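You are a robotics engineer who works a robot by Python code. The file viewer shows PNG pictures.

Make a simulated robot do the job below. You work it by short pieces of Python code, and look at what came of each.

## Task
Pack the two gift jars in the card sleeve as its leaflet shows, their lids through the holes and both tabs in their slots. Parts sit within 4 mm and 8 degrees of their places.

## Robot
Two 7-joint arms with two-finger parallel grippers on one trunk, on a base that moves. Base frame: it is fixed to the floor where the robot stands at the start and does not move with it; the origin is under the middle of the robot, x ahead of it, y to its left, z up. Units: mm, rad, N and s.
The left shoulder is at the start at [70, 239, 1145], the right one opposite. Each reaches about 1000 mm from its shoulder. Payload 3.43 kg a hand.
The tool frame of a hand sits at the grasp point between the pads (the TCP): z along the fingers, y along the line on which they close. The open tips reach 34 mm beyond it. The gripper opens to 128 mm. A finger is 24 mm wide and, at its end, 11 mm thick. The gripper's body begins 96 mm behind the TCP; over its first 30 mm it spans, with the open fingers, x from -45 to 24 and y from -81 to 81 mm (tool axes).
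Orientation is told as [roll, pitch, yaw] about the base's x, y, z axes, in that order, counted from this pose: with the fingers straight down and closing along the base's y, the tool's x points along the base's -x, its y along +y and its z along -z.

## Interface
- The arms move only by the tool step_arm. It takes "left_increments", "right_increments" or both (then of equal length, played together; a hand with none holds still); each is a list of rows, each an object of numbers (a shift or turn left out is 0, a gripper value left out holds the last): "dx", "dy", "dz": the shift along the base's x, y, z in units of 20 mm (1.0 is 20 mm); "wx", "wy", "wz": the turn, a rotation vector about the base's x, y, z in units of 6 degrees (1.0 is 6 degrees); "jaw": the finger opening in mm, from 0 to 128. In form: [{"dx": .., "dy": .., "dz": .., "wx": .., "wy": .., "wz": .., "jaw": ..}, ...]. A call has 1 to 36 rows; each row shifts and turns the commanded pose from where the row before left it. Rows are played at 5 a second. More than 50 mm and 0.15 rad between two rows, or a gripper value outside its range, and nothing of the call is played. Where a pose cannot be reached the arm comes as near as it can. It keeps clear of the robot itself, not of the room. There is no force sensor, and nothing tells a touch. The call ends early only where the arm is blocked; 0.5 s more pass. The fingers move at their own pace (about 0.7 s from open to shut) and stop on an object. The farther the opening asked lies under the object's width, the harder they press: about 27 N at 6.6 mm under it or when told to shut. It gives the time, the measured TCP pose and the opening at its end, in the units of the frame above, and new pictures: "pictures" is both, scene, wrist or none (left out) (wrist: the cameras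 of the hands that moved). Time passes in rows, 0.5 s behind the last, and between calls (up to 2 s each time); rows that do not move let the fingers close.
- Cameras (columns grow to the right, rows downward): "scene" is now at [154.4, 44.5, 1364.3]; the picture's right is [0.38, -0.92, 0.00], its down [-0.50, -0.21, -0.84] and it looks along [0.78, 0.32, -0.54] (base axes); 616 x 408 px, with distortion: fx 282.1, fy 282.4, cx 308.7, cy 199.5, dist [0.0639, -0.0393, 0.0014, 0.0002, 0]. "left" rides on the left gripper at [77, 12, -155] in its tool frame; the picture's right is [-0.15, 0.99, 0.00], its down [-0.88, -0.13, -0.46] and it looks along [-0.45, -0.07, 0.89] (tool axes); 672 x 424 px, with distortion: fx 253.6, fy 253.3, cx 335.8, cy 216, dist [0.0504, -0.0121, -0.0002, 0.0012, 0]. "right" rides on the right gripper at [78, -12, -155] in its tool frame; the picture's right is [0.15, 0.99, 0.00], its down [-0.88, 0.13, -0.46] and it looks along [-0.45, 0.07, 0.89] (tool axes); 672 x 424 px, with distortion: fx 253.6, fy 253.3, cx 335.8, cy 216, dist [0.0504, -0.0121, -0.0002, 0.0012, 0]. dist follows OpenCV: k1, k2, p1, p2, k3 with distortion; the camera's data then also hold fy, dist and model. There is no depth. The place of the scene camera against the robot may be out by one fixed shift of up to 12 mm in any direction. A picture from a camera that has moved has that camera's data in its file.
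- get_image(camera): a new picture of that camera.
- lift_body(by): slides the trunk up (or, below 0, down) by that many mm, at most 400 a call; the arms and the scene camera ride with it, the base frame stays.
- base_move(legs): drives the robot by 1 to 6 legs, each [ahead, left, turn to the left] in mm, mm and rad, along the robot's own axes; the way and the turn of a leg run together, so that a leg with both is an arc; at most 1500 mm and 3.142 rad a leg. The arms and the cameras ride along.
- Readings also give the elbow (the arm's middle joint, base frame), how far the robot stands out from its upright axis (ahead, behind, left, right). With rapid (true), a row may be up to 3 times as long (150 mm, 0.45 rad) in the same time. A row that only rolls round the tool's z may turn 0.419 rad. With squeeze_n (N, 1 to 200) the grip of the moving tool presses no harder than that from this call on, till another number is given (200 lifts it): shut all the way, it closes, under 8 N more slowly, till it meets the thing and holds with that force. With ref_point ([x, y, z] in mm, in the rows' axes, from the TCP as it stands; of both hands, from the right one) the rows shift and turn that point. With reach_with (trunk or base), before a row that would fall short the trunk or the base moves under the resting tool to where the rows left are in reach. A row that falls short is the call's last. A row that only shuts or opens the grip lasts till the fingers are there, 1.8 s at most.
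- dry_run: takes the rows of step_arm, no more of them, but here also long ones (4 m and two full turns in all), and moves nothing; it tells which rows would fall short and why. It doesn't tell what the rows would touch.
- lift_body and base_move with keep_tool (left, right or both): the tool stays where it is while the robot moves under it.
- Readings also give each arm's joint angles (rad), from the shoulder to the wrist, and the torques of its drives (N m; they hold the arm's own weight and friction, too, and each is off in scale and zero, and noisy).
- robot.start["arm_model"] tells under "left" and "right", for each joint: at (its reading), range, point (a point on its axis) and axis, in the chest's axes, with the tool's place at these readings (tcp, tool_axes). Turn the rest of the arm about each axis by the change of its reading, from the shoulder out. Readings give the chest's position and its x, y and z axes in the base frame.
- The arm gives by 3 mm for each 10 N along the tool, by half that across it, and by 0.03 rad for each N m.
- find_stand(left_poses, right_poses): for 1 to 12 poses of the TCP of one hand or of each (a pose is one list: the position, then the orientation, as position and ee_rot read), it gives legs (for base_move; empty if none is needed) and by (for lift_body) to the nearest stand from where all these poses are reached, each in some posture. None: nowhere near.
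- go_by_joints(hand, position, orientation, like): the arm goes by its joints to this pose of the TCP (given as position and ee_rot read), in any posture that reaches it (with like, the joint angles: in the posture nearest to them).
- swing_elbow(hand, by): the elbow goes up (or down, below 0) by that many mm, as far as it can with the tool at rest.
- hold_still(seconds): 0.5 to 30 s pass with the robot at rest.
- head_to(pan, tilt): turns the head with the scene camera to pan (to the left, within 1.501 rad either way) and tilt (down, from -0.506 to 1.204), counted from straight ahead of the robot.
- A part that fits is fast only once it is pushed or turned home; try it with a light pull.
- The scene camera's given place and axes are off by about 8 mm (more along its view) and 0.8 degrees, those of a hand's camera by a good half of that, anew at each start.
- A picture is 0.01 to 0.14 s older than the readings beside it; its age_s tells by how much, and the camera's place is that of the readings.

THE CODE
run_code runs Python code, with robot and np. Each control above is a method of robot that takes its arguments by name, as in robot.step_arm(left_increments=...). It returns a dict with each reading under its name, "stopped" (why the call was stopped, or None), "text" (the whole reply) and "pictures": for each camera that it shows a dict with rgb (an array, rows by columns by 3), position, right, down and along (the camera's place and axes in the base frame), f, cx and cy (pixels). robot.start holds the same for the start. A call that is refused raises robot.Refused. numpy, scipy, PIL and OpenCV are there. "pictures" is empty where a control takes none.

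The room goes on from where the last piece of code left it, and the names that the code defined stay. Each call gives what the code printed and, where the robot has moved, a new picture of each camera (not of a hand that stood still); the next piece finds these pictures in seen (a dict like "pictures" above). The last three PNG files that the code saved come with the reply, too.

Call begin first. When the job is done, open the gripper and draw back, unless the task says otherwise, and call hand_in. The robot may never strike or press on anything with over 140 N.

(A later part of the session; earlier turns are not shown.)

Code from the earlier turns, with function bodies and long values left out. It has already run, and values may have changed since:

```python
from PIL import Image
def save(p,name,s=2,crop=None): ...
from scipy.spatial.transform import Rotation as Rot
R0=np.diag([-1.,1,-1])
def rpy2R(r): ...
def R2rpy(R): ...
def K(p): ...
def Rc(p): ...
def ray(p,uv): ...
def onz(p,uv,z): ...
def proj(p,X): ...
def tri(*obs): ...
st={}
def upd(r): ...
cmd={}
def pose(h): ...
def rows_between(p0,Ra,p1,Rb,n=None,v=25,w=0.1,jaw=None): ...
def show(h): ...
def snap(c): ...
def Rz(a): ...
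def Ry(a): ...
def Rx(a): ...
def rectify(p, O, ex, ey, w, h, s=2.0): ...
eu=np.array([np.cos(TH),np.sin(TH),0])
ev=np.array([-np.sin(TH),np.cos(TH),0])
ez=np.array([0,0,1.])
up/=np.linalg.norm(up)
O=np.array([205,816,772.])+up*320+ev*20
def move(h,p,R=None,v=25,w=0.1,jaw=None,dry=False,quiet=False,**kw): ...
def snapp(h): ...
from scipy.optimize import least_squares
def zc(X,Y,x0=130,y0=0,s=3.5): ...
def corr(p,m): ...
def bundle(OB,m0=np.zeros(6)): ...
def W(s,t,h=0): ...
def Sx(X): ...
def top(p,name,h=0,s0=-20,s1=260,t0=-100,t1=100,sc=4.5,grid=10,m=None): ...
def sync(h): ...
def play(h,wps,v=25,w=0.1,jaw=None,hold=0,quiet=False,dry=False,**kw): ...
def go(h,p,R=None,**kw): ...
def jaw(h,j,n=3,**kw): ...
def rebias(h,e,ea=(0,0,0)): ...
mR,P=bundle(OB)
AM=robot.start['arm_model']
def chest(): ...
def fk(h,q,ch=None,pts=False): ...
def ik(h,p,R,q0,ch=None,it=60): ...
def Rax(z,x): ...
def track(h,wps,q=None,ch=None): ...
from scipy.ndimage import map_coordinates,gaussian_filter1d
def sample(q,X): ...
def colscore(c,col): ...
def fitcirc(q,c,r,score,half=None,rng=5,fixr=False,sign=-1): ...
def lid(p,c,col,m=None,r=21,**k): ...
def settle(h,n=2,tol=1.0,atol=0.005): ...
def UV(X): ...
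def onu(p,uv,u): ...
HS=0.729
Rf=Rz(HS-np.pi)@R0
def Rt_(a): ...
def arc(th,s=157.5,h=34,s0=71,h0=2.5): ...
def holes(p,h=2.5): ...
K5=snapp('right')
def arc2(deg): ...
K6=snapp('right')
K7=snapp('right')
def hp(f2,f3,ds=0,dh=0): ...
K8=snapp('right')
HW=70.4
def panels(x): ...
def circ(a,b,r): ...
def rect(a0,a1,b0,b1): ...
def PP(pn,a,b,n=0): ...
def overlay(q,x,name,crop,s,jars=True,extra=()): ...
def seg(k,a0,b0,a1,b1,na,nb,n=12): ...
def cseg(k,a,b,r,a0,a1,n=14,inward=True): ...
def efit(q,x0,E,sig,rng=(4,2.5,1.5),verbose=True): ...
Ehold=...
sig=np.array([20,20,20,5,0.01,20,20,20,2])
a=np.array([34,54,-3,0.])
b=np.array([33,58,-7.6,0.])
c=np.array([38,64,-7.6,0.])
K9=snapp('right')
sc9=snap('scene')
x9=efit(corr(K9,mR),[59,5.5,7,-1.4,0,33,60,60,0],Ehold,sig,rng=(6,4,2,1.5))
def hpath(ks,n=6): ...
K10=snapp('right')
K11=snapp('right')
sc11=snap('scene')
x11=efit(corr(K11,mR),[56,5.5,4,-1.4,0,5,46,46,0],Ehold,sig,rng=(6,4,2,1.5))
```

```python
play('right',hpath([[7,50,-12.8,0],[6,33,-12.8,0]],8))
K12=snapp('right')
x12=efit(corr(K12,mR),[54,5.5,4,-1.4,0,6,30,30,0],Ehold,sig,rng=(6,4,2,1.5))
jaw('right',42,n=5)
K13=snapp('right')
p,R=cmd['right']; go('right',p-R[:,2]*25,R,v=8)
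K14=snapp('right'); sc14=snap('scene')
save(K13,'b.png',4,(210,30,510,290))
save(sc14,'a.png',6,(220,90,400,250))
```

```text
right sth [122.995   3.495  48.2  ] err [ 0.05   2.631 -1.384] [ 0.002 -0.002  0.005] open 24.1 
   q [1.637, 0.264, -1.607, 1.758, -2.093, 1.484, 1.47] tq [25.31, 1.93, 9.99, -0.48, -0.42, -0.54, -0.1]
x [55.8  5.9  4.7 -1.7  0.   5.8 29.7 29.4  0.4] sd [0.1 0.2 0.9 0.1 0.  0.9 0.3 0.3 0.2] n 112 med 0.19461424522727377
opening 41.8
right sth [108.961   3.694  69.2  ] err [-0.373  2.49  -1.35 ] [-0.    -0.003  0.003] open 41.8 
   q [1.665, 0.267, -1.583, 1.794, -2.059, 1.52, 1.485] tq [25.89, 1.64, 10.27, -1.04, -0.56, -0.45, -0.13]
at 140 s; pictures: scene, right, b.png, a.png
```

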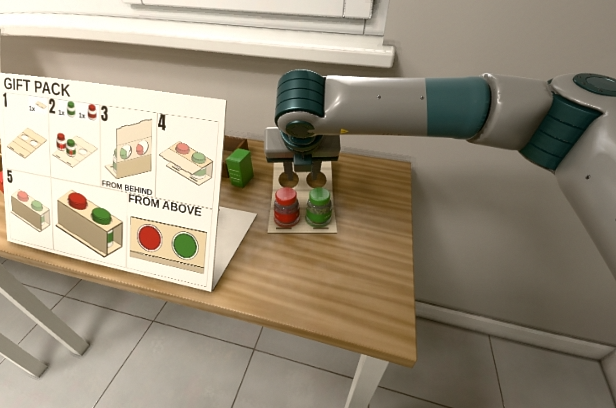

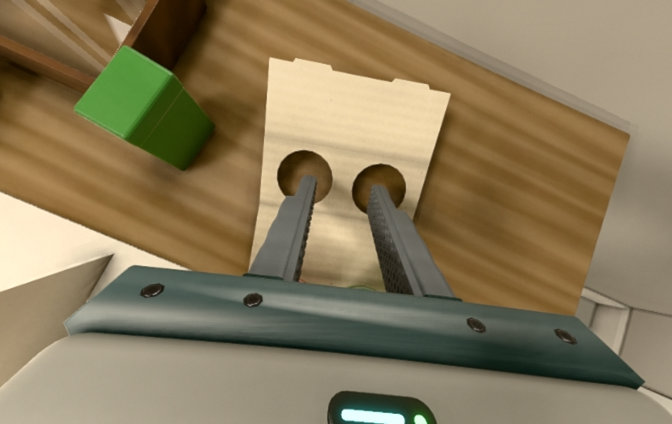

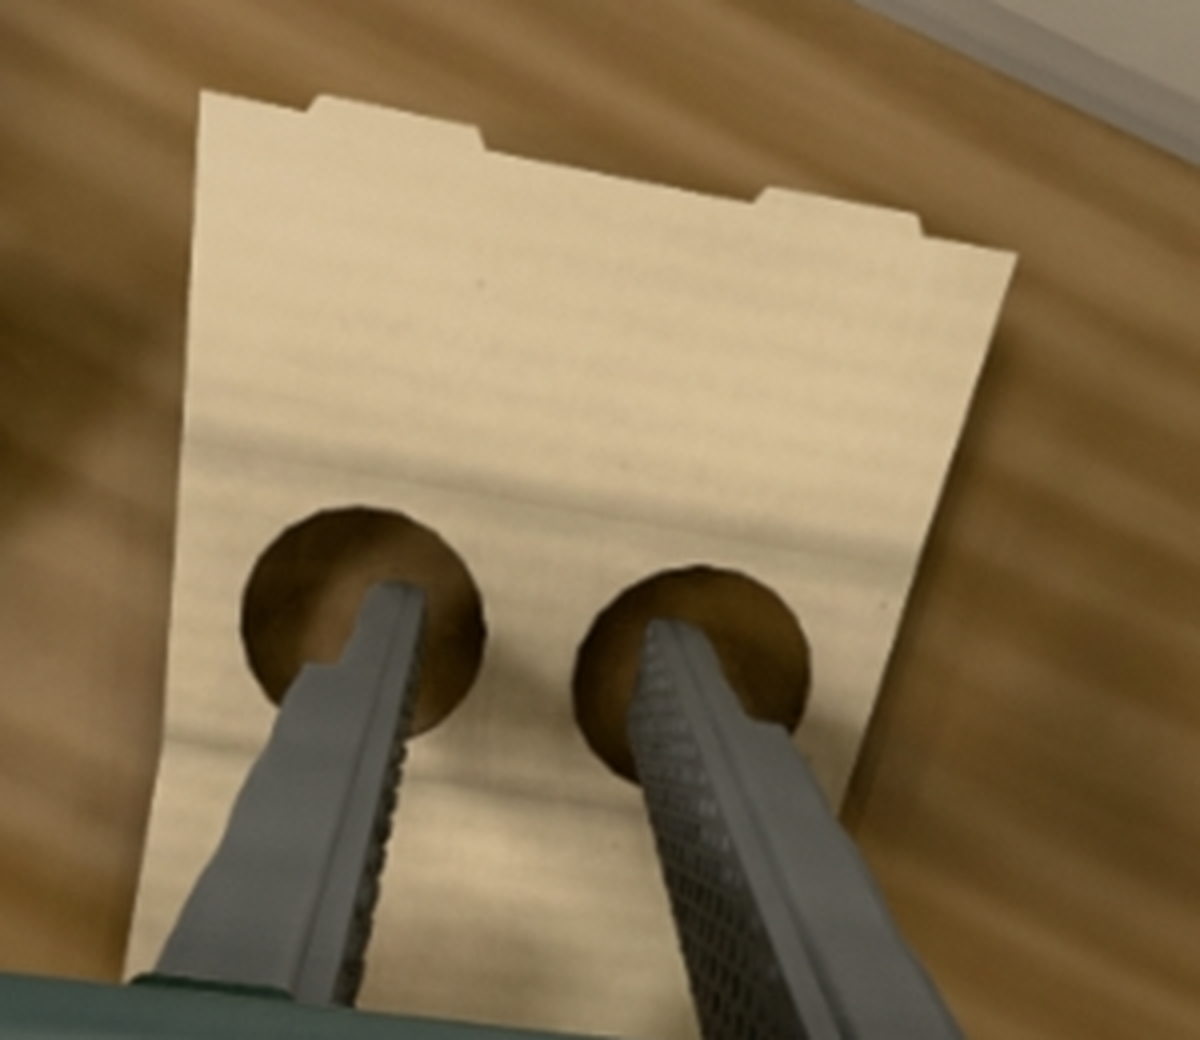

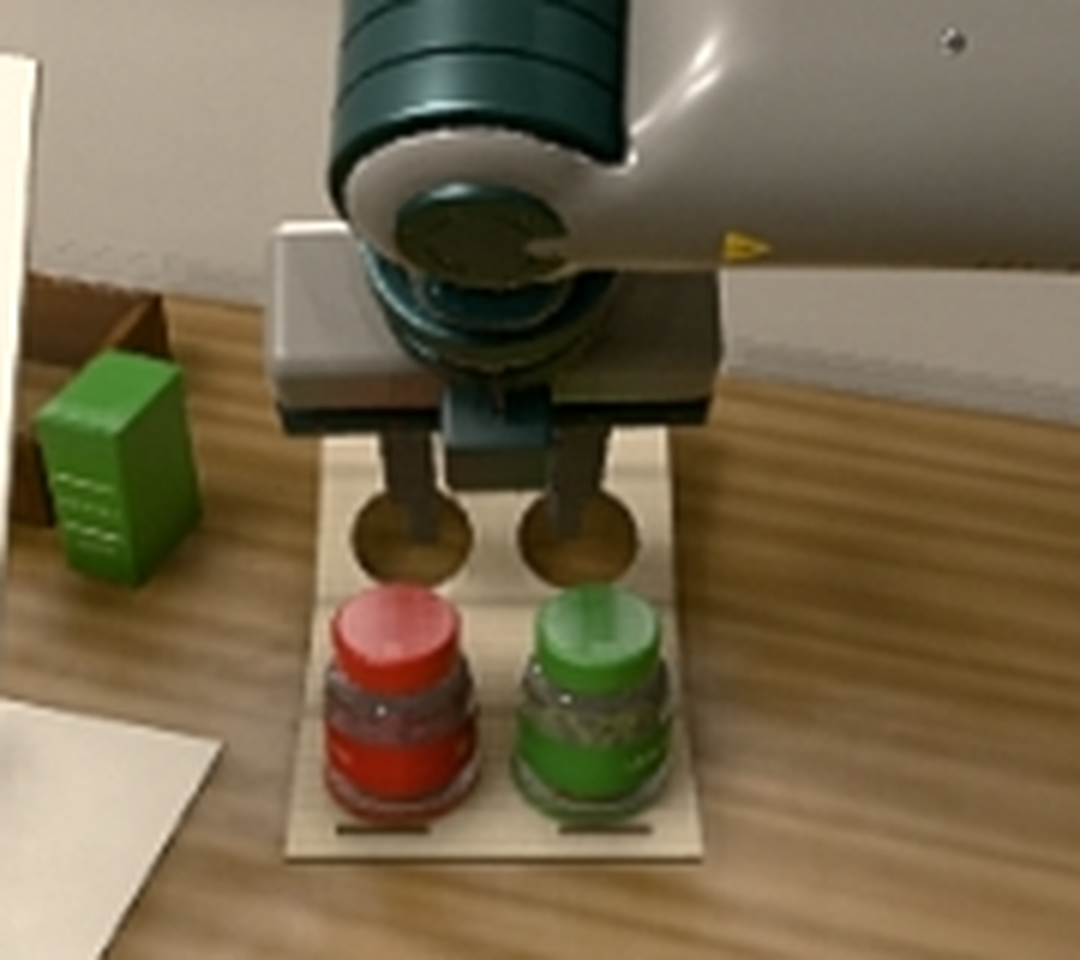

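```python
x14=efit(corr(K14,mR),[55.5,5.5,3,-1.7,0,2,14,14,0],Ehold,np.array([20,20,3,5,0.01,20,20,20,2]),rng=(8,6,4,2,1.5))
overlay(corr(K14,mR),x14,'b.png',(210,30,510,290),4)
go('right',W(60,0,135),Rf,v=15,jaw=110)
K15=snapp('right')
x15=efit(corr(K15,mR),x14,Ehold,np.array([20,20,3,5,0.01,20,20,20,2]),rng=(4,2,1.5))
overlay(corr(K15,mR),x15,'a.png',(210,0,510,260),4)
print(lid(K15,(26,39,71.5),'r',r=20.5));print(lid(K15,(25,-27,71.5),'g',r=20.5))
pn=panels(x15); print(Sx(PP(pn[0],41.5,33.2)),Sx(PP(pn[0],41.5,-33.2)),'end',Sx(PP(pn[3],55.5,-HW)))
```

```text
x [54.2  5.3  4.8 -1.6  0.   4.6 25.4 26.7  0.5] sd [0.2 0.2 1.1 0.1 0.  1.2 0.4 0.4 0.2] n 108 med 0.18225892197661625
right sth [ 57.888   3.856 133.6  ] err [-2.112  3.856 -1.4  ] [ 0.004  0.005 -0.   ] open 110.2 
   q [1.738, 0.202, -1.438, 1.457, -1.424, 1.747, 1.223] tq [27.73, 2.02, 9.62, -1.61, 0.06, -0.39, -0.05]
x [55.8  4.7  6.  -1.9  0.   3.4 25.9 25.6  0.1] sd [0.1 0.1 1.2 0.1 0.  1.3 0.4 1.  0.2] n 79 med 0.1036733608774065
(array([27.583, 38.36 , 71.5  ]), np.float64(20.45220026408411), np.float64(0.09357848644946642))
(array([ 25.766, -28.577,  71.5  ]), np.float64(20.53540113239425), np.float64(0.09189654007828096))
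[27.546 38.865  6.108] [ 25.393 -27.5     5.972] end [213.131 -70.92   58.91 ]
at 142 s; pictures: scene, right, b.png, a.png
```

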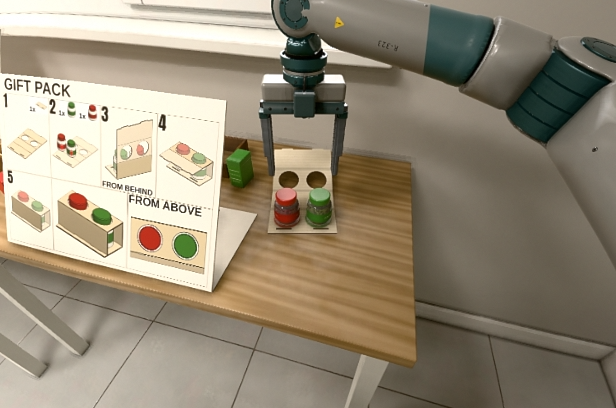

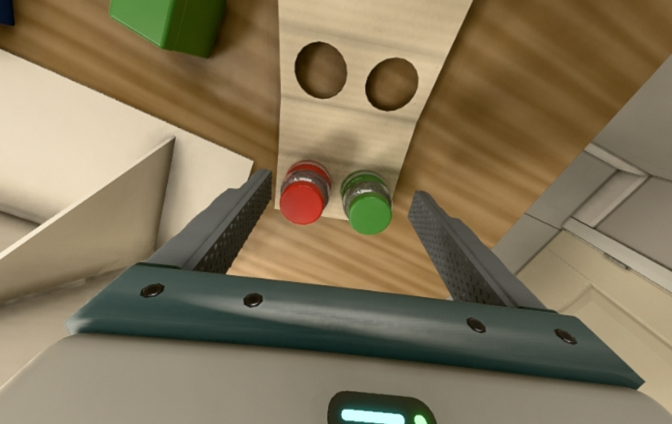

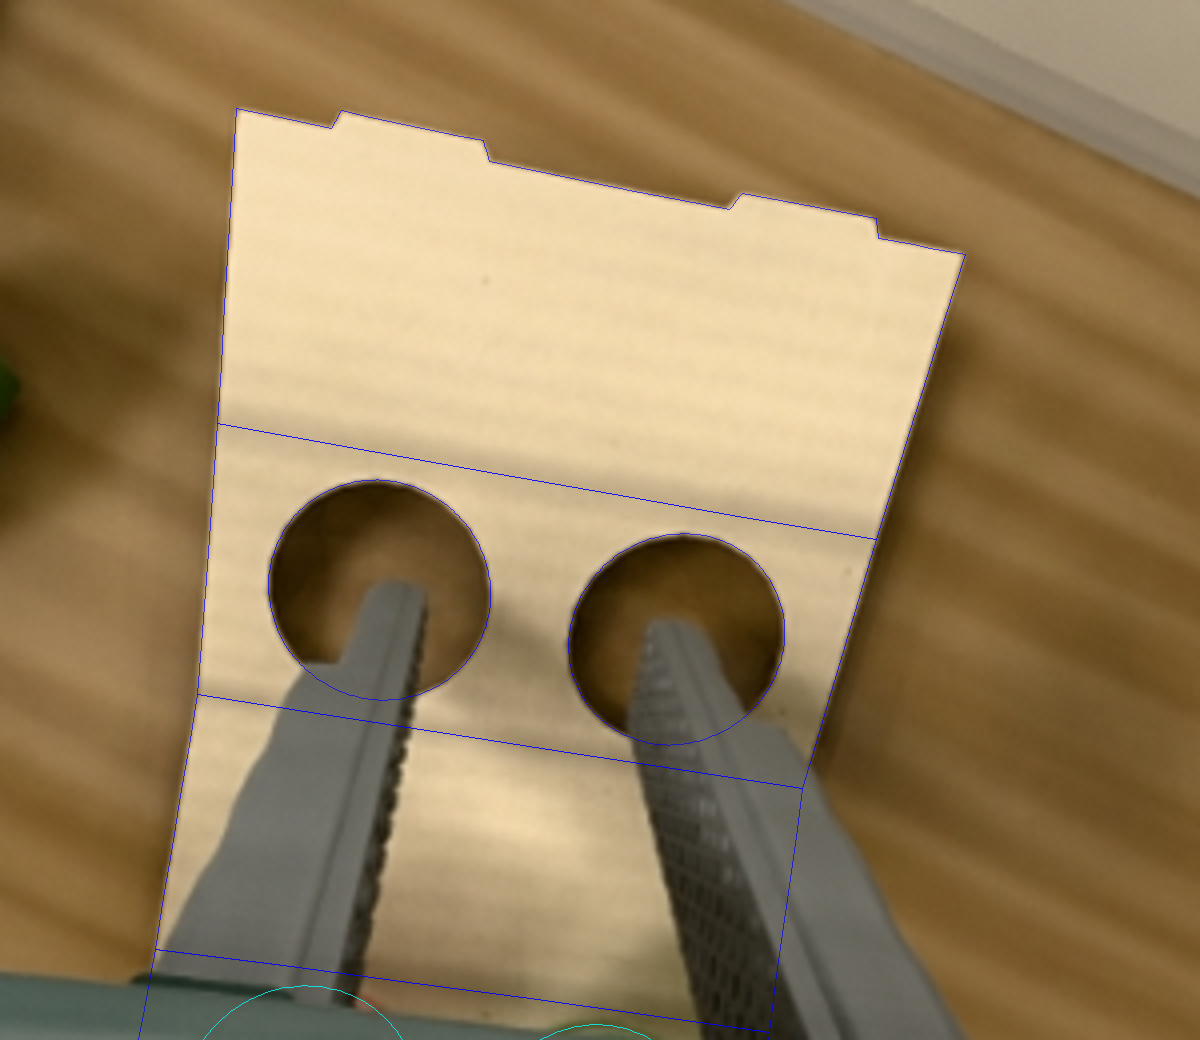

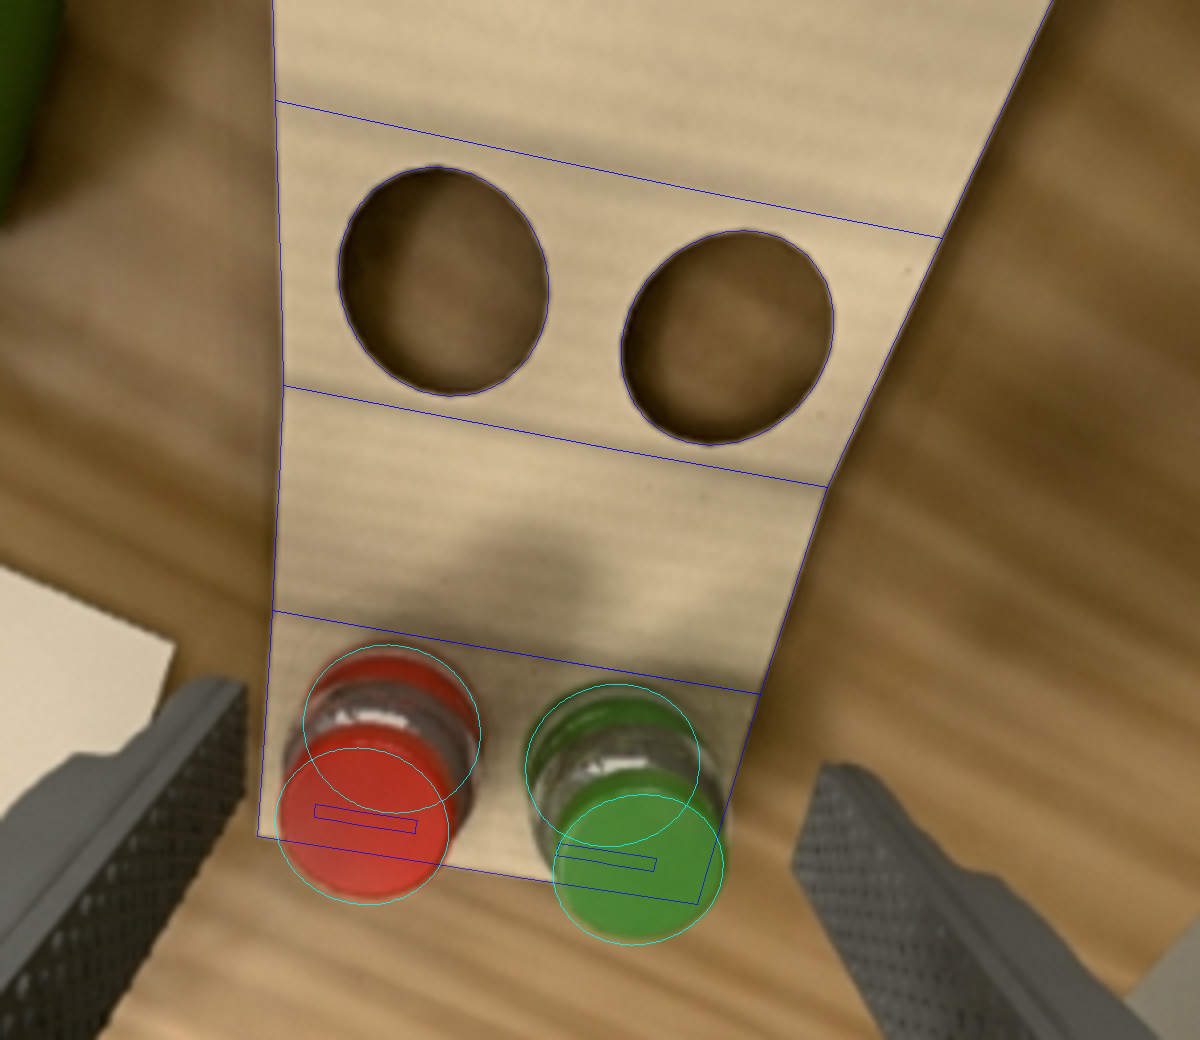

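```python
# re-base the work frame on the card as it lies now (near edge centre)
pn=panels([55.3,4.5,2.5,-1.7,0,4,25,25]); C0=PP(pn[0],0,0); C0[2]=761; HS=HS+np.radians(-1.7)
es=np.array([np.cos(HS),np.sin(HS),0]); et=np.array([-np.sin(HS),np.cos(HS),0])
Rs=Rz(HS)@R0; Rf=Rz(HS-np.pi)@R0
print(C0,HS)
def dirv(az,el): az,el=np.radians([az,el]); return np.cos(el)*(np.cos(az)*es+np.sin(az)*et)-np.sin(el)*ez
def tip(s,t,h,R): return W(s,t,h)-34*R[:,2],R
print('left now',Sx(pose('left')[0]),st['left_joint angles'])
for xs in (1,-1):
    RL=Rax(dirv(0,35),xs*ez); print('cam',xs)
    rng_=np.random.default_rng(0); sols=[]
    for i in range(25):
        rg=np.array(AM['left']['range']); q,e=ik('left',*tip(50,0,12,RL),rng_.uniform(rg[:,0],rg[:,1]))
        if e<1e-3:
            J=fk('left',q,pts=True)[2]; sols.append((np.minimum(q-rg[:,0],rg[:,1]-q).min(),q,Sx(J[3][0]).round()))
    for s_ in sorted(sols,key=lambda a:-a[0])[:5]: print(round(s_[0],2),s_[1],s_[2])
RP=Rax(dirv(65,13),ez)
q=track('right',[(W(60,-170,150),Rf),(W(100,-170,150),Rz(HS-np.pi/2-0.44)@R0),tip(150,-170,120,Rax(dirv(65,50),dirv(65,-40))),tip(200,-100,24,RP),tip(225,-45,24,RP),tip(170,-45,120,RP),tip(15,-45,140,RP)])
```

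```text
[568.36  379.282 761.   ] 0.6993294027160963
left now [-240.508  581.797  218.4  ] [0.944, 2.215, -0.625, 2.19, 1.937, -1.422, 0.602]
cam 1
0.23 [ 2.012  0.064 -2.226  2.284 -2.387  1.488  2.457] [-73. 228. 396.]
0.05 [ 0.346 -0.353 -0.54   2.284  2.533  1.814  0.153] [-313.   69. -132.]
0.02 [ 0.349 -0.348 -0.543  2.283 -0.606 -1.818 -2.982] [-312.   71. -132.]
0.02 [ 0.328 -0.381 -0.521  2.284  2.516  1.791  0.119] [-321.   59. -131.]
cam -1
0.23 [ 1.838  0.174 -2.05   2.283 -2.442  1.655 -0.873] [-53. 272. 329.]
0.23 [ 1.984  0.085 -2.197  2.283 -2.394  1.517 -0.717] [-69. 237. 386.]
0.23 [ 1.972  0.093 -2.185  2.284  0.744 -1.529  2.412] [-67. 240. 381.]
0.02 [ 0.328 -0.381 -0.521  2.283 -0.625 -1.791  0.119] [-321.   59. -130.]
0.02 [ 1.346  0.289 -1.553  2.283 -2.712  1.987 -1.4  ] [-58. 317. 138.]
[ 1.746  0.552 -1.413  1.66  -1.395  1.804  1.114] err 0.000 elbow [-113. -449.  303.] wrist [  60. -170.  386.]
[ 1.711  0.494 -1.372  1.504 -1.461  1.842 -0.12 ] err 0.000 elbow [ -99. -427.  292.] wrist [ 100. -170.  386.]
[ 1.442  0.778 -1.104  1.641 -1.421  1.288 -0.321] err 0.000 elbow [-165. -530.  204.] wrist [  77. -327.  327.]
[ 0.894  0.681 -0.844  1.544 -1.191  0.698 -0.911] err 0.000 elbow [-203. -499.   30.] wrist [  89. -338.   85.]
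[ 0.954  0.57  -0.903  1.467 -1.26   0.66  -0.865] err 0.000 elbow [-170. -459.   31.] wrist [ 114. -283.   85.]
[ 1.085  0.707 -0.972  1.751 -1.406  0.606 -0.478] err 0.000 elbow [-177. -507.   87.] wrist [  59. -283.  181.]
[ 1.035  0.924 -0.985  2.276 -1.865  0.54   0.138] err 0.000 elbow [-241. -573.  104.] wrist [ -96. -283.  201.]
at 142 s; pictures: none, as the robot has not moved
```

```python
cp,cR=chest(); print(Sx(cp),st['robot x, y, heading'])
def sols(h,p,R,ch,n=20,k=4):
    rng_=np.random.default_rng(0); out=[]; rg=np.array(AM[h]['range'])
    for i in range(n):
        q,e=ik(h,p,R,rng_.uniform(rg[:,0],rg[:,1]),ch)
        if e<1e-3:
            J=fk(h,q,ch,True)[2]; out.append((np.minimum(q-rg[:,0],rg[:,1]-q).min(),q,Sx(J[3][0]).round()))
    out.sort(key=lambda a:-a[0])
    for s_ in out[:k]: print(round(s_[0],2),s_[1],s_[2])
    return out
ch2=(W(-640,-60,236),Rz(0.36)@cR)
for xs in (1,-1):
    print('cam',xs); sols('left',*tip(50,0,12,Rax(dirv(0,35),xs*ez)),ch2,k=6)
print('right')
q0=np.array([1.5,0.6,-1.3,1.5,-1.4,1.6,0.3])
q0,e=ik('right',W(100,-170,150),Rz(HS-np.pi/2-0.44)@R0,q0,ch2)
def Rside(f4,tilt=0): # fingers pinch panel 4 from the right; f4 = panel angle
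    d=np.cos(np.radians(f4))*es+np.sin(np.radians(f4))*ez
    return Rax(et*np.cos(np.radians(tilt))+d*np.sin(np.radians(tilt)),-d)
q=track('right',[tip(150,-170,120,Rax(dirv(65,50),dirv(65,-40))),tip(200,-100,24,RP),tip(225,-45,24,RP),tip(170,-45,120,RP),tip(15,-45,140,RP),
   tip(50,-58,140,Rside(270,0)),tip(50,-58,140,Rside(190,0)),tip(50,-58,140,Rside(105,10)),tip(0,-58,80,Rside(180,10)),tip(12,-58,35,Rside(270,10))],q0,ch2)
```

```text
[-542.216    1.889  230.5  ] [152.5, 30.8, 0.674]
cam 1
0.27 [ 0.803 -0.127 -0.91   1.831 -0.008 -1.639 -2.455] [-329.  215.  -42.]
0.16 [ 2.117 -0.24  -2.381  1.831 -2.458  0.885  2.354] [-271.  188.  430.]
0.02 [ 0.555 -0.381 -0.612  1.831 -0.276 -1.576 -2.886] [-381.   94.  -81.]
0.02 [ 2.238 -0.381 -2.53   1.831  0.643 -0.744 -0.542] [-292.  125.  457.]
cam -1
0.48 [ 1.281  0.076 -1.444  1.831  0.378 -1.516  1.322] [-265.  321.  118.]
0.35 [ 1.793 -0.006 -2.008  1.831 -2.509  1.193 -1.242] [-247.  293.  318.]
0.34 [ 1.901 -0.065 -2.13   1.831  0.664 -1.101  2.034] [-251.  267.  358.]
0.3 [ 1.952 -0.099 -2.188  1.831 -2.466  1.054 -1.041] [-254.  252.  377.]
0.1 [ 1.284  0.076 -1.447  1.831 -2.761  1.514 -1.816] [-265.  321.  119.]
0.02 [ 1.168  0.054 -1.319  1.831 -2.84   1.564 -1.954] [-276.  308.   76.]
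right
[ 1.432  1.086 -1.118  1.595 -1.418  1.236 -0.317] err 0.000 elbow [-165. -538.  219.] wrist [  77. -327.  327.]
[ 0.82   0.985 -0.813  1.488 -0.96   0.54  -1.045] err 0.000 elbow [-193. -525.   78.] wrist [  89. -338.   85.]
[ 0.921  0.87  -0.892  1.397 -1.04   0.52  -0.987] err 0.000 elbow [-162. -479.   74.] wrist [ 114. -283.   85.]
[ 1.114  1.042 -1.066  1.694 -1.231  0.417 -0.562] err 0.000 elbow [-171. -529.  144.] wrist [  59. -283.  181.]
[ 1.096  1.258 -1.119  2.231 -2.09   0.339  0.416] err 0.000 elbow [-227. -594.  176.] wrist [ -96. -283.  201.]
[ 0.792  1.037 -0.712  1.694 -0.539  0.795 -1.305] err 0.000 elbow [-205. -544.   88.] wrist [  50. -328.  140.]
[ 1.016  1.123 -1.064  1.694 -0.258  0.729 -0.135] err 0.000 elbow [-198. -558.  139.] wrist [  50. -328.  140.]
[ 1.128  1.104 -1.324  1.611  0.161  0.841  0.953] err 0.000 elbow [-185. -548.  149.] wrist [  62. -324.   95.]
[ 0.948  1.097 -1.119  1.655 -0.209  0.907 -0.113] err 0.000 elbow [-199. -552.  119.] wrist [  47. -324.   80.]
[ 0.722  1.099 -0.843  1.784 -0.64   0.712 -1.342] err 0.000 elbow [-226. -564.   88.] wrist [  12. -324.   82.]
at 142 s; pictures: none, as the robot has not moved
```

```python
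sync('right')
go('right',W(60,-170,160),Rf,quiet=True,jaw=0,squeeze_n=200)
go('right',W(40,-290,170),Rz(HS-np.pi/2-0.6)@R0,w=0.14)
x,y,th=st['robot x, y, heading']; d=W(-640,-60)[:2]-[x,y]
leg=[float(d@[np.cos(th),np.sin(th)]),float(d@[-np.sin(th),np.cos(th)]),0]; print(leg)
r=upd(robot.base_move(legs=[leg,[0,0,0.36]])); print(r['text'])
sync('left');sync('right'); print(Sx(pose('right')[0]),Sx(pose('left')[0]),Sx(st['chest position']))
r=upd(robot.head_to(pan=-0.25,tilt=0.68))
```

```text
right sth [  40.071 -292.021  170.1  ] err [ 0.071 -2.021  0.1  ] [ 0.004 -0.001 -0.003] open 0.2 
   q [1.871, 0.806, -1.532, 1.733, -1.323, 1.78, -0.037] tq [22.79, -1.01, 9.15, -1.65, 0.08, -0.42, -0.11]
[-95.85764753540352, -63.45481084537835, 0]
clock: 148.4
left_position: [-239.5, 471.2, 981.1]
left_ee_rot: [-0.003, -0.305, 1.44]
left_opening: 127.9
left_joint angles: [0.944, 2.213, -0.628, 2.19, 1.936, -1.421, 0.6]
left_joint torques: [-5.0, 10.37, 9.0, -2.93, -0.17, 0.03, 0.07]
left_elbow: [-449.2, 130.5, 1154.5]
right_position: [657.3, 280.1, 932.5]
right_ee_rot: [0.0, -0.001, -1.115]
right_opening: 0.2
right_joint angles: [1.871, 0.803, -1.532, 1.73, -1.323, 1.787, -0.044]
right_joint torques: [21.55, -0.86, 9.82, -1.11, -0.03, -0.57, -0.08]
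right_elbow: [760.6, -36.2, 1091.7]
trunk travel left (down, up): [-473.0, 467.0]
robot x, y, heading: [112.8, -85.0, 1.023]
stands out: [661.0, 299.0, 672.0, 599.0]
chest position: [115.3, -81.6, 991.9]
chest axes: [[0.5197, 0.8544, -0.0024], [-0.8544, 0.5197, -0.0004], [0.0009, 0.0022, 1.0]]
head pan, tilt: [0.002, 0.7]
[   4.22  -133.153  171.5  ] [-559.066  590.366  220.1  ] [-643.387  -61.064  230.9  ]
at 150 s; pictures: scene, right, left
```

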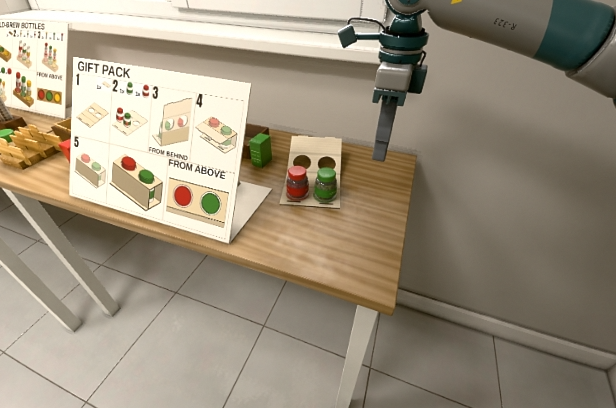

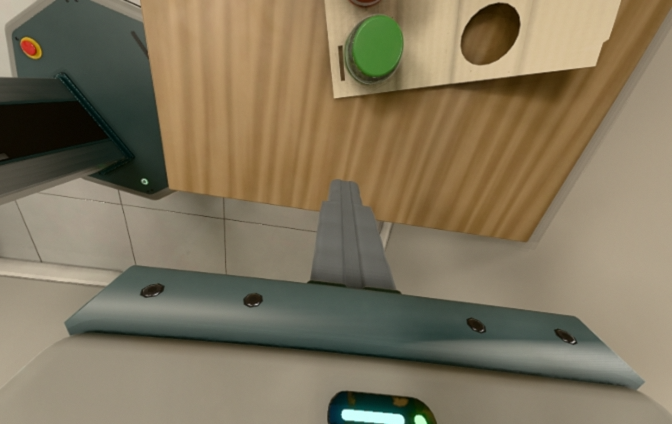

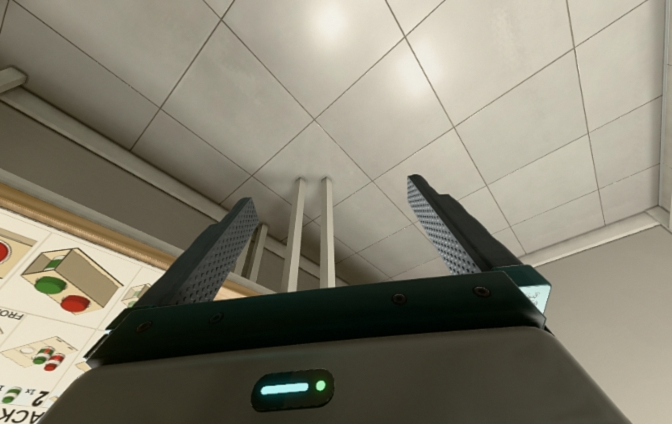

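```python
RL=Rax(dirv(0,35),ez)
wl=[(W(-400,380,200),Rz(HS+0.2)@R0),(W(-330,200,150),Rz(HS-1.2)@R0),(W(-300,80,120),Rax(dirv(0,70),dirv(-120,0))),(W(-220,20,120),Rax(dirv(0,50),ez)),tip(-60,0,90,RL),tip(45,0,12,RL)]
track('left',wl)
play('left',wl,dry=True,v=60,w=0.3)
```

```text
[-0.104  2.256  0.391  2.3    2.246 -1.295  0.684] err 0.000 elbow [-703.  511.  508.] wrist [-400.  380.  436.]
[-0.675  2.546  1.036  2.362  2.15  -1.137 -0.09 ] err 0.001 elbow [-494.  469.  511.] wrist [-330.  200.  386.]
[-1.12   2.546  1.57   2.493  1.604 -1.411  2.957] err 0.397 elbow [-406.  494.  395.] wrist [-367.  160.  361.]
[-1.132  2.546  1.749  2.443  1.45  -1.753  2.982] err 1.880 elbow [-407.  494.  396.] wrist [-373.  158.  408.]
[-1.132  2.546  1.957  2.4    0.942 -1.987  2.982] err 2.079 elbow [-411.  495.  401.] wrist [-396.  162.  463.]
[-1.132  2.546  0.685  2.304 -2.789  1.505 -2.982] err 1.934 elbow [-403.  506.  365.] wrist [-297.  273.  144.]
left hand would fall short: row 15, 16, 17, 18, 19, 20, 21, 22, 23, 24, 25, 26, 27, 28, 29, 30, 31 (row 15: joint 1, 2, 4 at its end (1 is at the shoulder); short by 8.0 mm and 0.122 rad; another posture of the arm reaches the last pose; with reach_with the robot looks for a place from which the rows are in reach)
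at 150 s; pictures: scene
```

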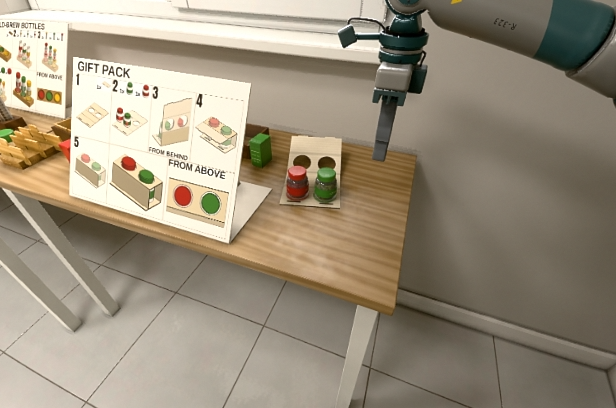

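```python
pT,RT=W(-330,600,220),Rax(dirv(35,30),ez)
S_=sols('left',pT,RT,None,n=40,k=10)
wl=[(W(-250,300,170),Rax(dirv(15,35),ez)),(W(-220,30,140),RL),tip(-60,0,90,RL),tip(45,0,12,RL)]
qT,e=ik('left',pT,RT,[1.3,1.0,-1.2,2.1,0.5,-1.2,-1.7]); print('target',qT,e)
track('left',wl,qT)
q0=np.array(st['left_joint angles'])
for f in np.linspace(0,1,7):
    P_,R_,J=fk('left',q0+(qT-q0)*f,pts=True); print(Sx(P_).round(),Sx(J[5][0]).round(),Sx(J[3][0]).round())
```

```text
0.13 [ 0.229  1.259  0.416  2.385 -2.211  1.612  0.811] [-734.  594.  123.]
0.13 [-0.451  1.452  0.917  2.385 -2.185  1.383  0.977] [-786.  594.  201.]
0.13 [-0.71   1.469  1.151  2.385 -2.184  1.35   1.001] [-792.  592.  213.]
0.13 [ 2.365 -0.165  1.929  2.385  2.185  1.293 -2.167] [-352.  245.  529.]
0.13 [ 0.204  2.322 -0.426  2.385  0.553 -0.599 -1.26 ] [-786.  481.  515.]
0.13 [-0.793  1.472  1.227  2.385  0.957 -1.341 -2.134] [-793.  592.  216.]
0.13 [-0.654  1.466  1.1    2.385  0.957 -1.356 -2.145] [-791.  593.  211.]
0.12 [ 1.747 -0.21   1.357  2.385  2.301  1.888 -1.708] [-242.  263.  314.]
0.02 [ 0.565  0.886  0.408  2.385  0.786 -1.987 -2.658] [-608.  560.   28.]
0.02 [ 0.565  0.886  0.408  2.385 -2.356  1.987  0.483] [-608.  560.   28.]
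target [ 1.462  1.676 -1.095  2.385  0.954 -1.254 -2.07 ] 5.873977866800221e-05
[ 1.524  0.932 -1.146  2.493  0.939 -1.831 -1.603] err 0.358 elbow [-495.  583.  233.] wrist [-369.  283.  326.]
[ 1.714  0.1   -1.498  2.493  0.872 -1.986 -1.15 ] err 0.112 elbow [-257.  330.  296.] wrist [-390.   19.  279.]
[ 1.659  0.113 -1.61   2.184  0.68  -1.667 -1.409] err 0.000 elbow [-256.  336.  268.] wrist [-281.    0.  245.]
[ 1.543  0.086 -1.719  1.847  0.531 -1.388 -1.529] err 0.000 elbow [-251.  326.  215.] wrist [-176.    0.  167.]
[-561.  587.  222.] [-614.  539.  447.] [-940.  464.  395.]
[-537.  607.  201.] [-603.  542.  418.] [-932.  489.  360.]
[-505.  621.  186.] [-587.  540.  392.] [-917.  513.  328.]
[-466.  628.  180.] [-566.  533.  372.] [-897.  535.  300.]
[-422.  627.  184.] [-544.  521.  356.] [-871.  555.  277.]
[-376.  618.  197.] [-520.  504.  345.] [-840.  572.  260.]
[-330.  600.  220.] [-497.  483.  338.] [-806.  587.  249.]
at 150 s; pictures: none, as the robot has not moved
```

```python
LBR=np.array([383,421,761.]); LTR=np.array([507,470,1040.])
def dleaf(X):
    a=LTR-LBR; a=a-ev*(a@ev); L=np.linalg.norm(a); a/=L; d=X-LBR
    return np.linalg.norm(d-np.clip(d@a,0,L)*a-np.clip(d@ev,0,450)*ev)
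def dtable(X):
    u,v,z=UV(X); return np.linalg.norm([max(490-u,0,u-1012),max(-95-v,0),max(z-761,0,730-z)])
def spheres(h,P_,R_,J=None):
    sy=1 if h=='left' else -1
    S=[(P_+R_@np.array(o,float),r_) for o,r_ in [((0,70,25),14),((0,-70,25),14),((0,62,-120),34),((0,-62,-120),34),((-22,0,-118),28),((77,12*sy,-160),28),((0,0,-185),48),((0,0,-236),55)]]
    if J is not None:
        for f in np.linspace(0,1,6): S.append((J[5][0]+(J[3][0]-J[5][0])*f,55+15*f)); S.append((J[3][0]+(J[1][0]-J[3][0])*f,75))
    return S
def clear(h,q,ch=None):
    P_,R_,J=fk(h,q,ch,True); S=spheres(h,P_,R_,J)
    return min(dleaf(X)-r_ for X,r_ in S),min(dtable(X)-r_ for X,r_ in S[2:]),min((1035 if X[2]+r_<1000 or X@ev<-r_ else 960)-X@eu-r_ for X,r_ in S)
def track(h,wps,q=None,ch=None):
    q=np.array(st[h+'_joint angles']) if q is None else q; p0,Ra=fk(h,q,ch)
    for p,R in wps:
        rv=Rot.from_matrix(R@Ra.T).as_rotvec(); cl=[]; es_=[]
        for f in np.linspace(0,1,9)[1:]:
            q,e=ik(h,p0+(p-p0)*f,Rot.from_rotvec(rv*f).as_matrix()@Ra,q,ch); cl.append(clear(h,q,ch)); es_.append(e)
        p0,Ra=p,R; J=fk(h,q,ch,True)[2]
        print(q.round(2),'err %.3f'%max(es_),'elbow',Sx(J[3][0]).round(),'wrist',Sx(J[5][0]).round(),'leaf/table/wall',np.min(cl,0).round())
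    return q
def wr(s,t,h,R): return W(s,t,h)+236*R[:,2],R
wl=[wr(-520,620,400,Rz(HS-0.4)@R0),wr(-400,580,380,Rax(dirv(0,75),dirv(-70,0))),wr(-320,480,350,Rax(dirv(0,50),ez)),wr(-270,300,330,Rax(dirv(-20,45),ez)),wr(-250,130,290,Rax(dirv(-20,40),ez)),tip(-50,0,90,RL),tip(45,0,12,RL)]
track('left',wl)
play('left',wl,dry=True,v=60,w=0.3)
```

```text
[ 0.81  1.87 -0.54  1.96  1.88 -1.76 -0.49] err 0.000 elbow [-845.  559.  327.] wrist [-520.  620.  400.] leaf/table/wall [510. 475. 894.]
[ 0.9   1.26 -0.27  1.94  1.55 -1.99  2.11] err 0.000 elbow [-663.  610.  169.] wrist [-400.  580.  380.] leaf/table/wall [296. 369. 722.]
[ 0.92  0.48  0.1   2.07  0.82 -1.99  2.98] err 0.405 elbow [-417.  478.   29.] wrist [-326.  473.  355.] leaf/table/wall [139. 277. 580.]
[ 0.93  0.05 -0.08  2.23  0.69 -1.99  2.98] err 0.502 elbow [-319.  317.    1.] wrist [-283.  295.  336.] leaf/table/wall [ 49. 137. 383.]
[ 0.74 -0.38 -0.28  2.21  0.12 -1.99  2.98] err 0.480 elbow [-329.  118.  -39.] wrist [-252.  133.  290.] leaf/table/wall [-13.  88. 357.]
[ 0.5  -0.38 -0.57  2.17 -0.47 -1.91  2.98] err 0.417 elbow [-399.   86.  -98.] wrist [-260.   41.  206.] leaf/table/wall [  7.  85. 404.]
[ 0.45 -0.38 -0.43  1.87 -0.41 -1.54  2.98] err 0.454 elbow [-413.   86. -108.] wrist [-172.   57.  126.] leaf/table/wall [-27.   5. 328.]
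left hand would fall short: row 18, 19, 20, 21, 22, 23, 24, 25, 26, 27, 28, 29, 30 (row 18: joint 2, 7 at its end (1 is at the shoulder); short by 51.0 mm and 0.07 rad; another posture of the arm reaches the last pose; with reach_with the robot looks for a place from which the rows are in reach)
at 150 s; pictures: scene
```

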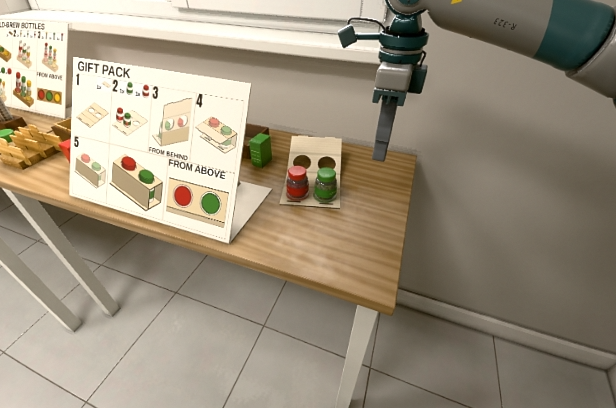

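```python
qa=np.array(st['left_joint angles']); qc,e=ik('left',*tip(-60,0,100,RL),[1.7,0.1,-1.65,2.18,0.68,-1.6,-1.41]); print(qc,e)
qb=np.array([1.55,1.1,-1.35,2.15,1.1,-1.5,-1.0])
wl=[]
for a,b in ((qa,qb),(qb,qc)):
    for f in np.linspace(0,1,6)[1:]:
        q=a+(b-a)*f; P_,R_=fk('left',q); wl.append((P_,R_)); print(Sx(P_).round(),np.round(clear('left',q)))
wl[-1]=tip(-60,0,100,RL)
track('left',wl)
play('left',wl,dry=True,v=60,w=0.3)
```

```text
[ 1.711  0.113 -1.627  2.182  0.718 -1.64  -1.382] 2.9776521406052134e-06
[-506.  603.  164.] [463. 475. 894.]
[-430.  599.  120.] [406. 440. 850.]
[-344.  574.   95.] [310. 356. 761.]
[-254.  530.   90.] [195. 274. 646.]
[-171.  468.  105.] [101. 222. 546.]
[-122.  384.  107.] [ 36. 186. 482.]
[-88. 292. 112.] [-14. 166. 436.]
[-70. 195. 116.] [ 20. 156. 407.]
[-70.  97. 119.] [-12. 150. 390.]
[-88.   0. 120.] [ 53. 141. 393.]
[ 0.95  2.04 -0.73  2.18  1.8  -1.35  0.26] err 0.000 elbow [-903.  515.  355.] wrist [-570.  564.  388.] leaf/table/wall [463. 475. 894.]
[ 0.88  1.84 -0.7   2.17  1.64 -1.33 -0.05] err 0.000 elbow [-842.  565.  310.] wrist [-505.  563.  341.] leaf/table/wall [406. 440. 850.]
[ 0.85  1.53 -0.59  2.17  1.43 -1.49 -0.36] err 0.000 elbow [-750.  604.  230.] wrist [-430.  535.  311.] leaf/table/wall [310. 356. 761.]
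[ 0.98  1.22 -0.65  2.16  1.2  -1.67 -0.75] err 0.000 elbow [-639.  609.  163.] wrist [-356.  481.  298.] leaf/table/wall [195. 274. 646.]
[ 1.14  0.99 -0.8   2.15  1.   -1.75 -1.14] err 0.000 elbow [-537.  589.  147.] wrist [-295.  407.  296.] leaf/table/wall [101. 222. 546.]
[ 1.22  0.8  -0.92  2.16  0.91 -1.79 -1.26] err 0.000 elbow [-459.  556.  142.] wrist [-258.  328.  291.] leaf/table/wall [ 36. 186. 482.]
[ 1.29  0.62 -1.04  2.16  0.82 -1.81 -1.36] err 0.000 elbow [-391.  512.  147.] wrist [-239.  245.  286.] leaf/table/wall [-14. 166. 436.]
[ 1.35  0.44 -1.16  2.17  0.74 -1.82 -1.46] err 0.000 elbow [-334.  460.  158.] wrist [-237.  159.  279.] leaf/table/wall [-10. 156. 407.]
[ 1.41  0.27 -1.28  2.18  0.66 -1.83 -1.55] err 0.000 elbow [-288.  399.  173.] wrist [-251.   77.  269.] leaf/table/wall [-12. 150. 390.]
[ 1.46  0.1  -1.4   2.18  0.59 -1.83 -1.63] err 0.000 elbow [-254.  331.  190.] wrist [-281.    0.  255.] leaf/table/wall [-14. 141. 391.]
every row is in reach
at 150 s; pictures: scene
```

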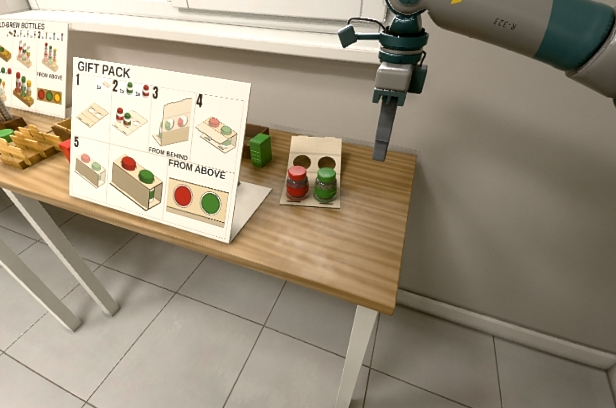

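```python
wl2=[]
for i,(P_,R_) in enumerate(wl):
    k=[0,0,0.2,0.5,0.9,1,1,1,0.9,0][i]
    w_=P_-236*R_[:,2]-45*k*es+10*k*ez; R2=Rz(-0.55*k)@R_
    wl2.append((w_+236*R2[:,2],R2))
wl2.insert(9,(W(-125,-40,125),Rz(-0.2)@RL))
track('left',wl2)
play('left',wl2,dry=True,v=60,w=0.3)
```

```text
[ 0.95  2.04 -0.73  2.18  1.8  -1.35  0.26] err 0.000 elbow [-903.  515.  355.] wrist [-570.  564.  388.] leaf/table/wall [463. 475. 894.]
[ 0.88  1.84 -0.7   2.17  1.64 -1.33 -0.05] err 0.000 elbow [-842.  565.  310.] wrist [-505.  563.  341.] leaf/table/wall [406. 440. 850.]
[ 0.86  1.57 -0.61  2.18  1.48 -1.44 -0.47] err 0.000 elbow [-762.  602.  240.] wrist [-439.  535.  313.] leaf/table/wall [305. 363. 761.]
[ 0.96  1.29 -0.62  2.2   1.34 -1.56 -0.97] err 0.000 elbow [-663.  611.  174.] wrist [-379.  481.  303.] leaf/table/wall [192. 281. 651.]
[ 1.09  1.05 -0.71  2.25  1.25 -1.57 -1.51] err 0.000 elbow [-566.  596.  147.] wrist [-335.  407.  305.] leaf/table/wall [113. 244. 574.]
[ 1.17  0.84 -0.81  2.28  1.16 -1.61 -1.63] err 0.000 elbow [-479.  564.  134.] wrist [-303.  328.  301.] leaf/table/wall [ 64. 214. 525.]
[ 1.23  0.63 -0.93  2.3   1.04 -1.62 -1.72] err 0.000 elbow [-401.  516.  131.] wrist [-284.  245.  296.] leaf/table/wall [ 27. 182. 484.]
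[ 1.29  0.43 -1.05  2.31  0.92 -1.62 -1.8 ] err 0.000 elbow [-336.  456.  136.] wrist [-282.  159.  289.] leaf/table/wall [ 15. 168. 460.]
[ 1.33  0.24 -1.17  2.29  0.77 -1.63 -1.86] err 0.000 elbow [-287.  387.  145.] wrist [-292.   77.  278.] leaf/table/wall [  8. 163. 447.]
[ 1.39  0.06 -1.32  2.27  0.58 -1.81 -1.77] err 0.000 elbow [-253.  316.  162.] wrist [-315.   -2.  260.] leaf/table/wall [ 63. 145. 430.]
[ 1.39  0.08 -1.33  2.18  0.54 -1.88 -1.71] err 0.000 elbow [-256.  324.  161.] wrist [-281.    0.  255.] leaf/table/wall [ 53. 141. 393.]
every row is in reach
at 150 s; pictures: scene
```

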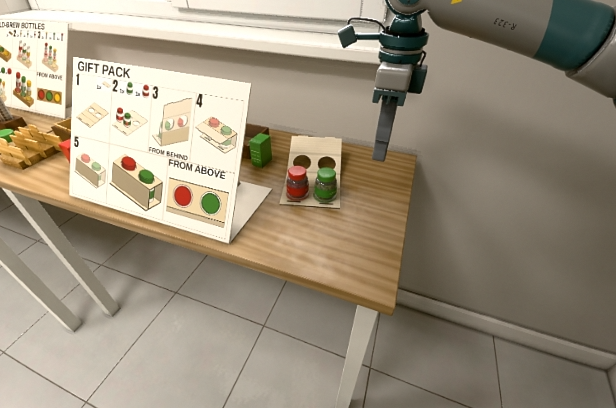

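```python
wr_=[(W(60,-190,160),Rz(HS-np.pi/2-0.44)@R0),tip(130,-170,110,Rax(dirv(65,50),dirv(65,-40))),tip(150,-170,70,RP)]
track('right',wr_)
play('right',wr_,w=0.1)
play('left',wl2[:6],jaw=0,v=30,w=0.13)
print(np.round(clear('left',st['left_joint angles'])),Sx(st['left_elbow']))
track('left',wl2[6:])
```

```text
[ 1.85  0.85 -1.56  1.56 -1.38  1.79 -0.07] err 0.000 elbow [-128. -459.  317.] wrist [  60. -190.  396.] leaf/table/wall [161. 246. 121.]
[ 1.61  1.13 -1.39  1.65 -1.34  1.11 -0.3 ] err 0.000 elbow [-183. -555.  244.] wrist [  57. -327.  317.] leaf/table/wall [228. 186. 107.]
[ 0.97  1.24 -1.06  1.66 -0.61  0.47 -1.21] err 0.000 elbow [-240. -599.  151.] wrist [  39. -408.  131.] leaf/table/wall [284.  74.  88.]
right sth [ 135.71  -201.156   76.3  ] err [-0.289 -1.131 -1.348] [0.001 0.001 0.003] open 0.2 
   q [0.937, 1.251, -1.025, 1.662, -0.599, 0.482, -1.227] tq [15.28, 13.9, 11.2, 1.32, 0.49, -0.95, -0.08]
left sth [-157.137  304.032  116.6  ] err [ 0.804 -0.111 -0.625] [ 0.    -0.001  0.001] open 0.0 
   q [1.175, 0.841, -0.812, 2.297, 1.164, -1.606, -1.62] tq [18.98, 3.1, 9.21, 0.98, -0.49, 0.44, -0.1]
[ 68. 218. 529.] [-479.284  565.595  134.5  ]
[ 1.24  0.63 -0.93  2.3   1.04 -1.62 -1.71] err 0.000 elbow [-401.  516.  133.] wrist [-284.  245.  296.] leaf/table/wall [ 27. 182. 484.]
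[ 1.29  0.43 -1.05  2.31  0.92 -1.62 -1.8 ] err 0.000 elbow [-336.  456.  137.] wrist [-282.  159.  289.] leaf/table/wall [ 15. 168. 460.]
[ 1.34  0.24 -1.18  2.29  0.77 -1.63 -1.85] err 0.000 elbow [-287.  388.  146.] wrist [-292.   77.  278.] leaf/table/wall [  8. 163. 447.]
[ 1.39  0.06 -1.32  2.27  0.58 -1.81 -1.76] err 0.000 elbow [-253.  316.  163.] wrist [-315.   -2.  260.] leaf/table/wall [ 63. 146. 430.]
[ 1.39  0.08 -1.33  2.18  0.54 -1.88 -1.71] err 0.000 elbow [-256.  324.  162.] wrist [-281.   -0.  255.] leaf/table/wall [ 53. 141. 393.]
at 161 s; pictures: scene, right, left
```

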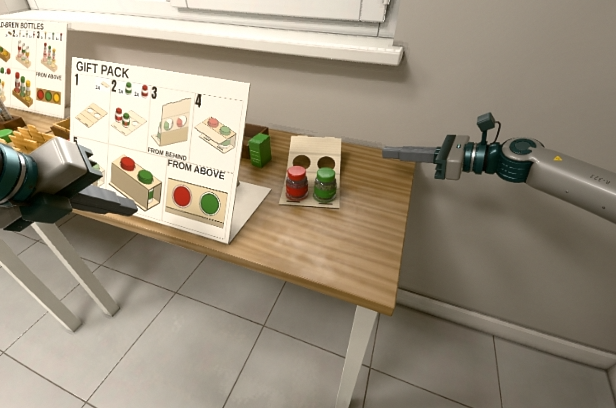

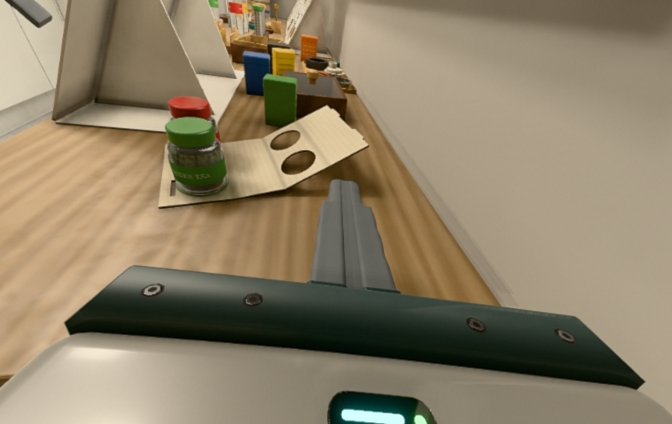

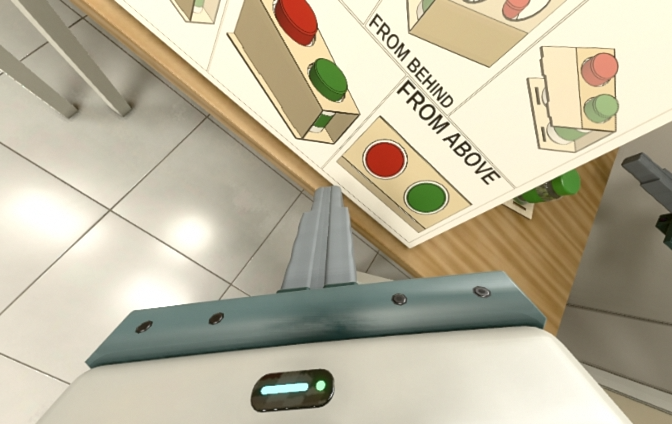

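```python
pLf=snap('left')
Image.fromarray(rectify(pLf,O-ev*130-up*90,-ev,-up,330,240,4.5)).save('c.png')
OPEN={'left':0,'right':0}
def spheres(h,P_,R_,J=None):
    sy=1 if h=='left' else -1; o_=OPEN[h]/2+6
    S=[(P_+R_@np.array(o,float),r_) for o,r_ in [((0,o_,25),14),((0,-o_,25),14),((0,62,-120),34),((0,-62,-120),34),((-22,0,-118),28),((77,12*sy,-160),28),((0,0,-185),48),((0,0,-236),55)]]
    if J is not None:
        for f in np.linspace(0,1,6): S.append((J[5][0]+(J[3][0]-J[5][0])*f,55+15*f)); S.append((J[3][0]+(J[1][0]-J[3][0])*f,75))
    return S
track('left',wl2[6:])
play('left',wl2[6:],v=22)
jaw('left',128,n=4)
L1=snapp('left'); R1=snapp('right')
x_=[70.8,0,2.5,0,0,4.5,25.5,25.5,0]
overlay(L1,x_,'a.png',(180,20,500,260),4)
overlay(corr(R1,mR),x_,'b.png',(130,70,400,240),5)
```

```text
[ 1.24  0.63 -0.93  2.3   1.04 -1.62 -1.71] err 0.000 elbow [-401.  516.  133.] wrist [-284.  245.  296.] leaf/table/wall [ 41. 182. 489.]
[ 1.29  0.43 -1.05  2.31  0.92 -1.62 -1.8 ] err 0.000 elbow [-336.  456.  137.] wrist [-282.  159.  289.] leaf/table/wall [ 23. 168. 466.]
[ 1.34  0.24 -1.18  2.29  0.77 -1.63 -1.85] err 0.000 elbow [-287.  388.  146.] wrist [-292.   77.  278.] leaf/table/wall [ 45. 163. 449.]
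[ 1.39  0.06 -1.32  2.27  0.58 -1.81 -1.76] err 0.000 elbow [-253.  316.  163.] wrist [-315.   -2.  260.] leaf/table/wall [125. 146. 436.]
[ 1.39  0.08 -1.33  2.18  0.54 -1.88 -1.71] err 0.000 elbow [-256.  324.  162.] wrist [-281.   -0.  255.] leaf/table/wall [116. 141. 411.]
left sth [-86.567   1.884 121.6  ] err [1.285 1.884 2.098] [-0.001  0.001 -0.002] open 0.0 
   q [1.485, 0.099, -1.419, 2.194, 0.602, -1.822, -1.599] tq [24.53, -1.73, 10.51, 1.57, -0.91, -0.2, 0.09]
opening 127.8
at 168 s; pictures: scene, left, c.png, a.png, b.png
```

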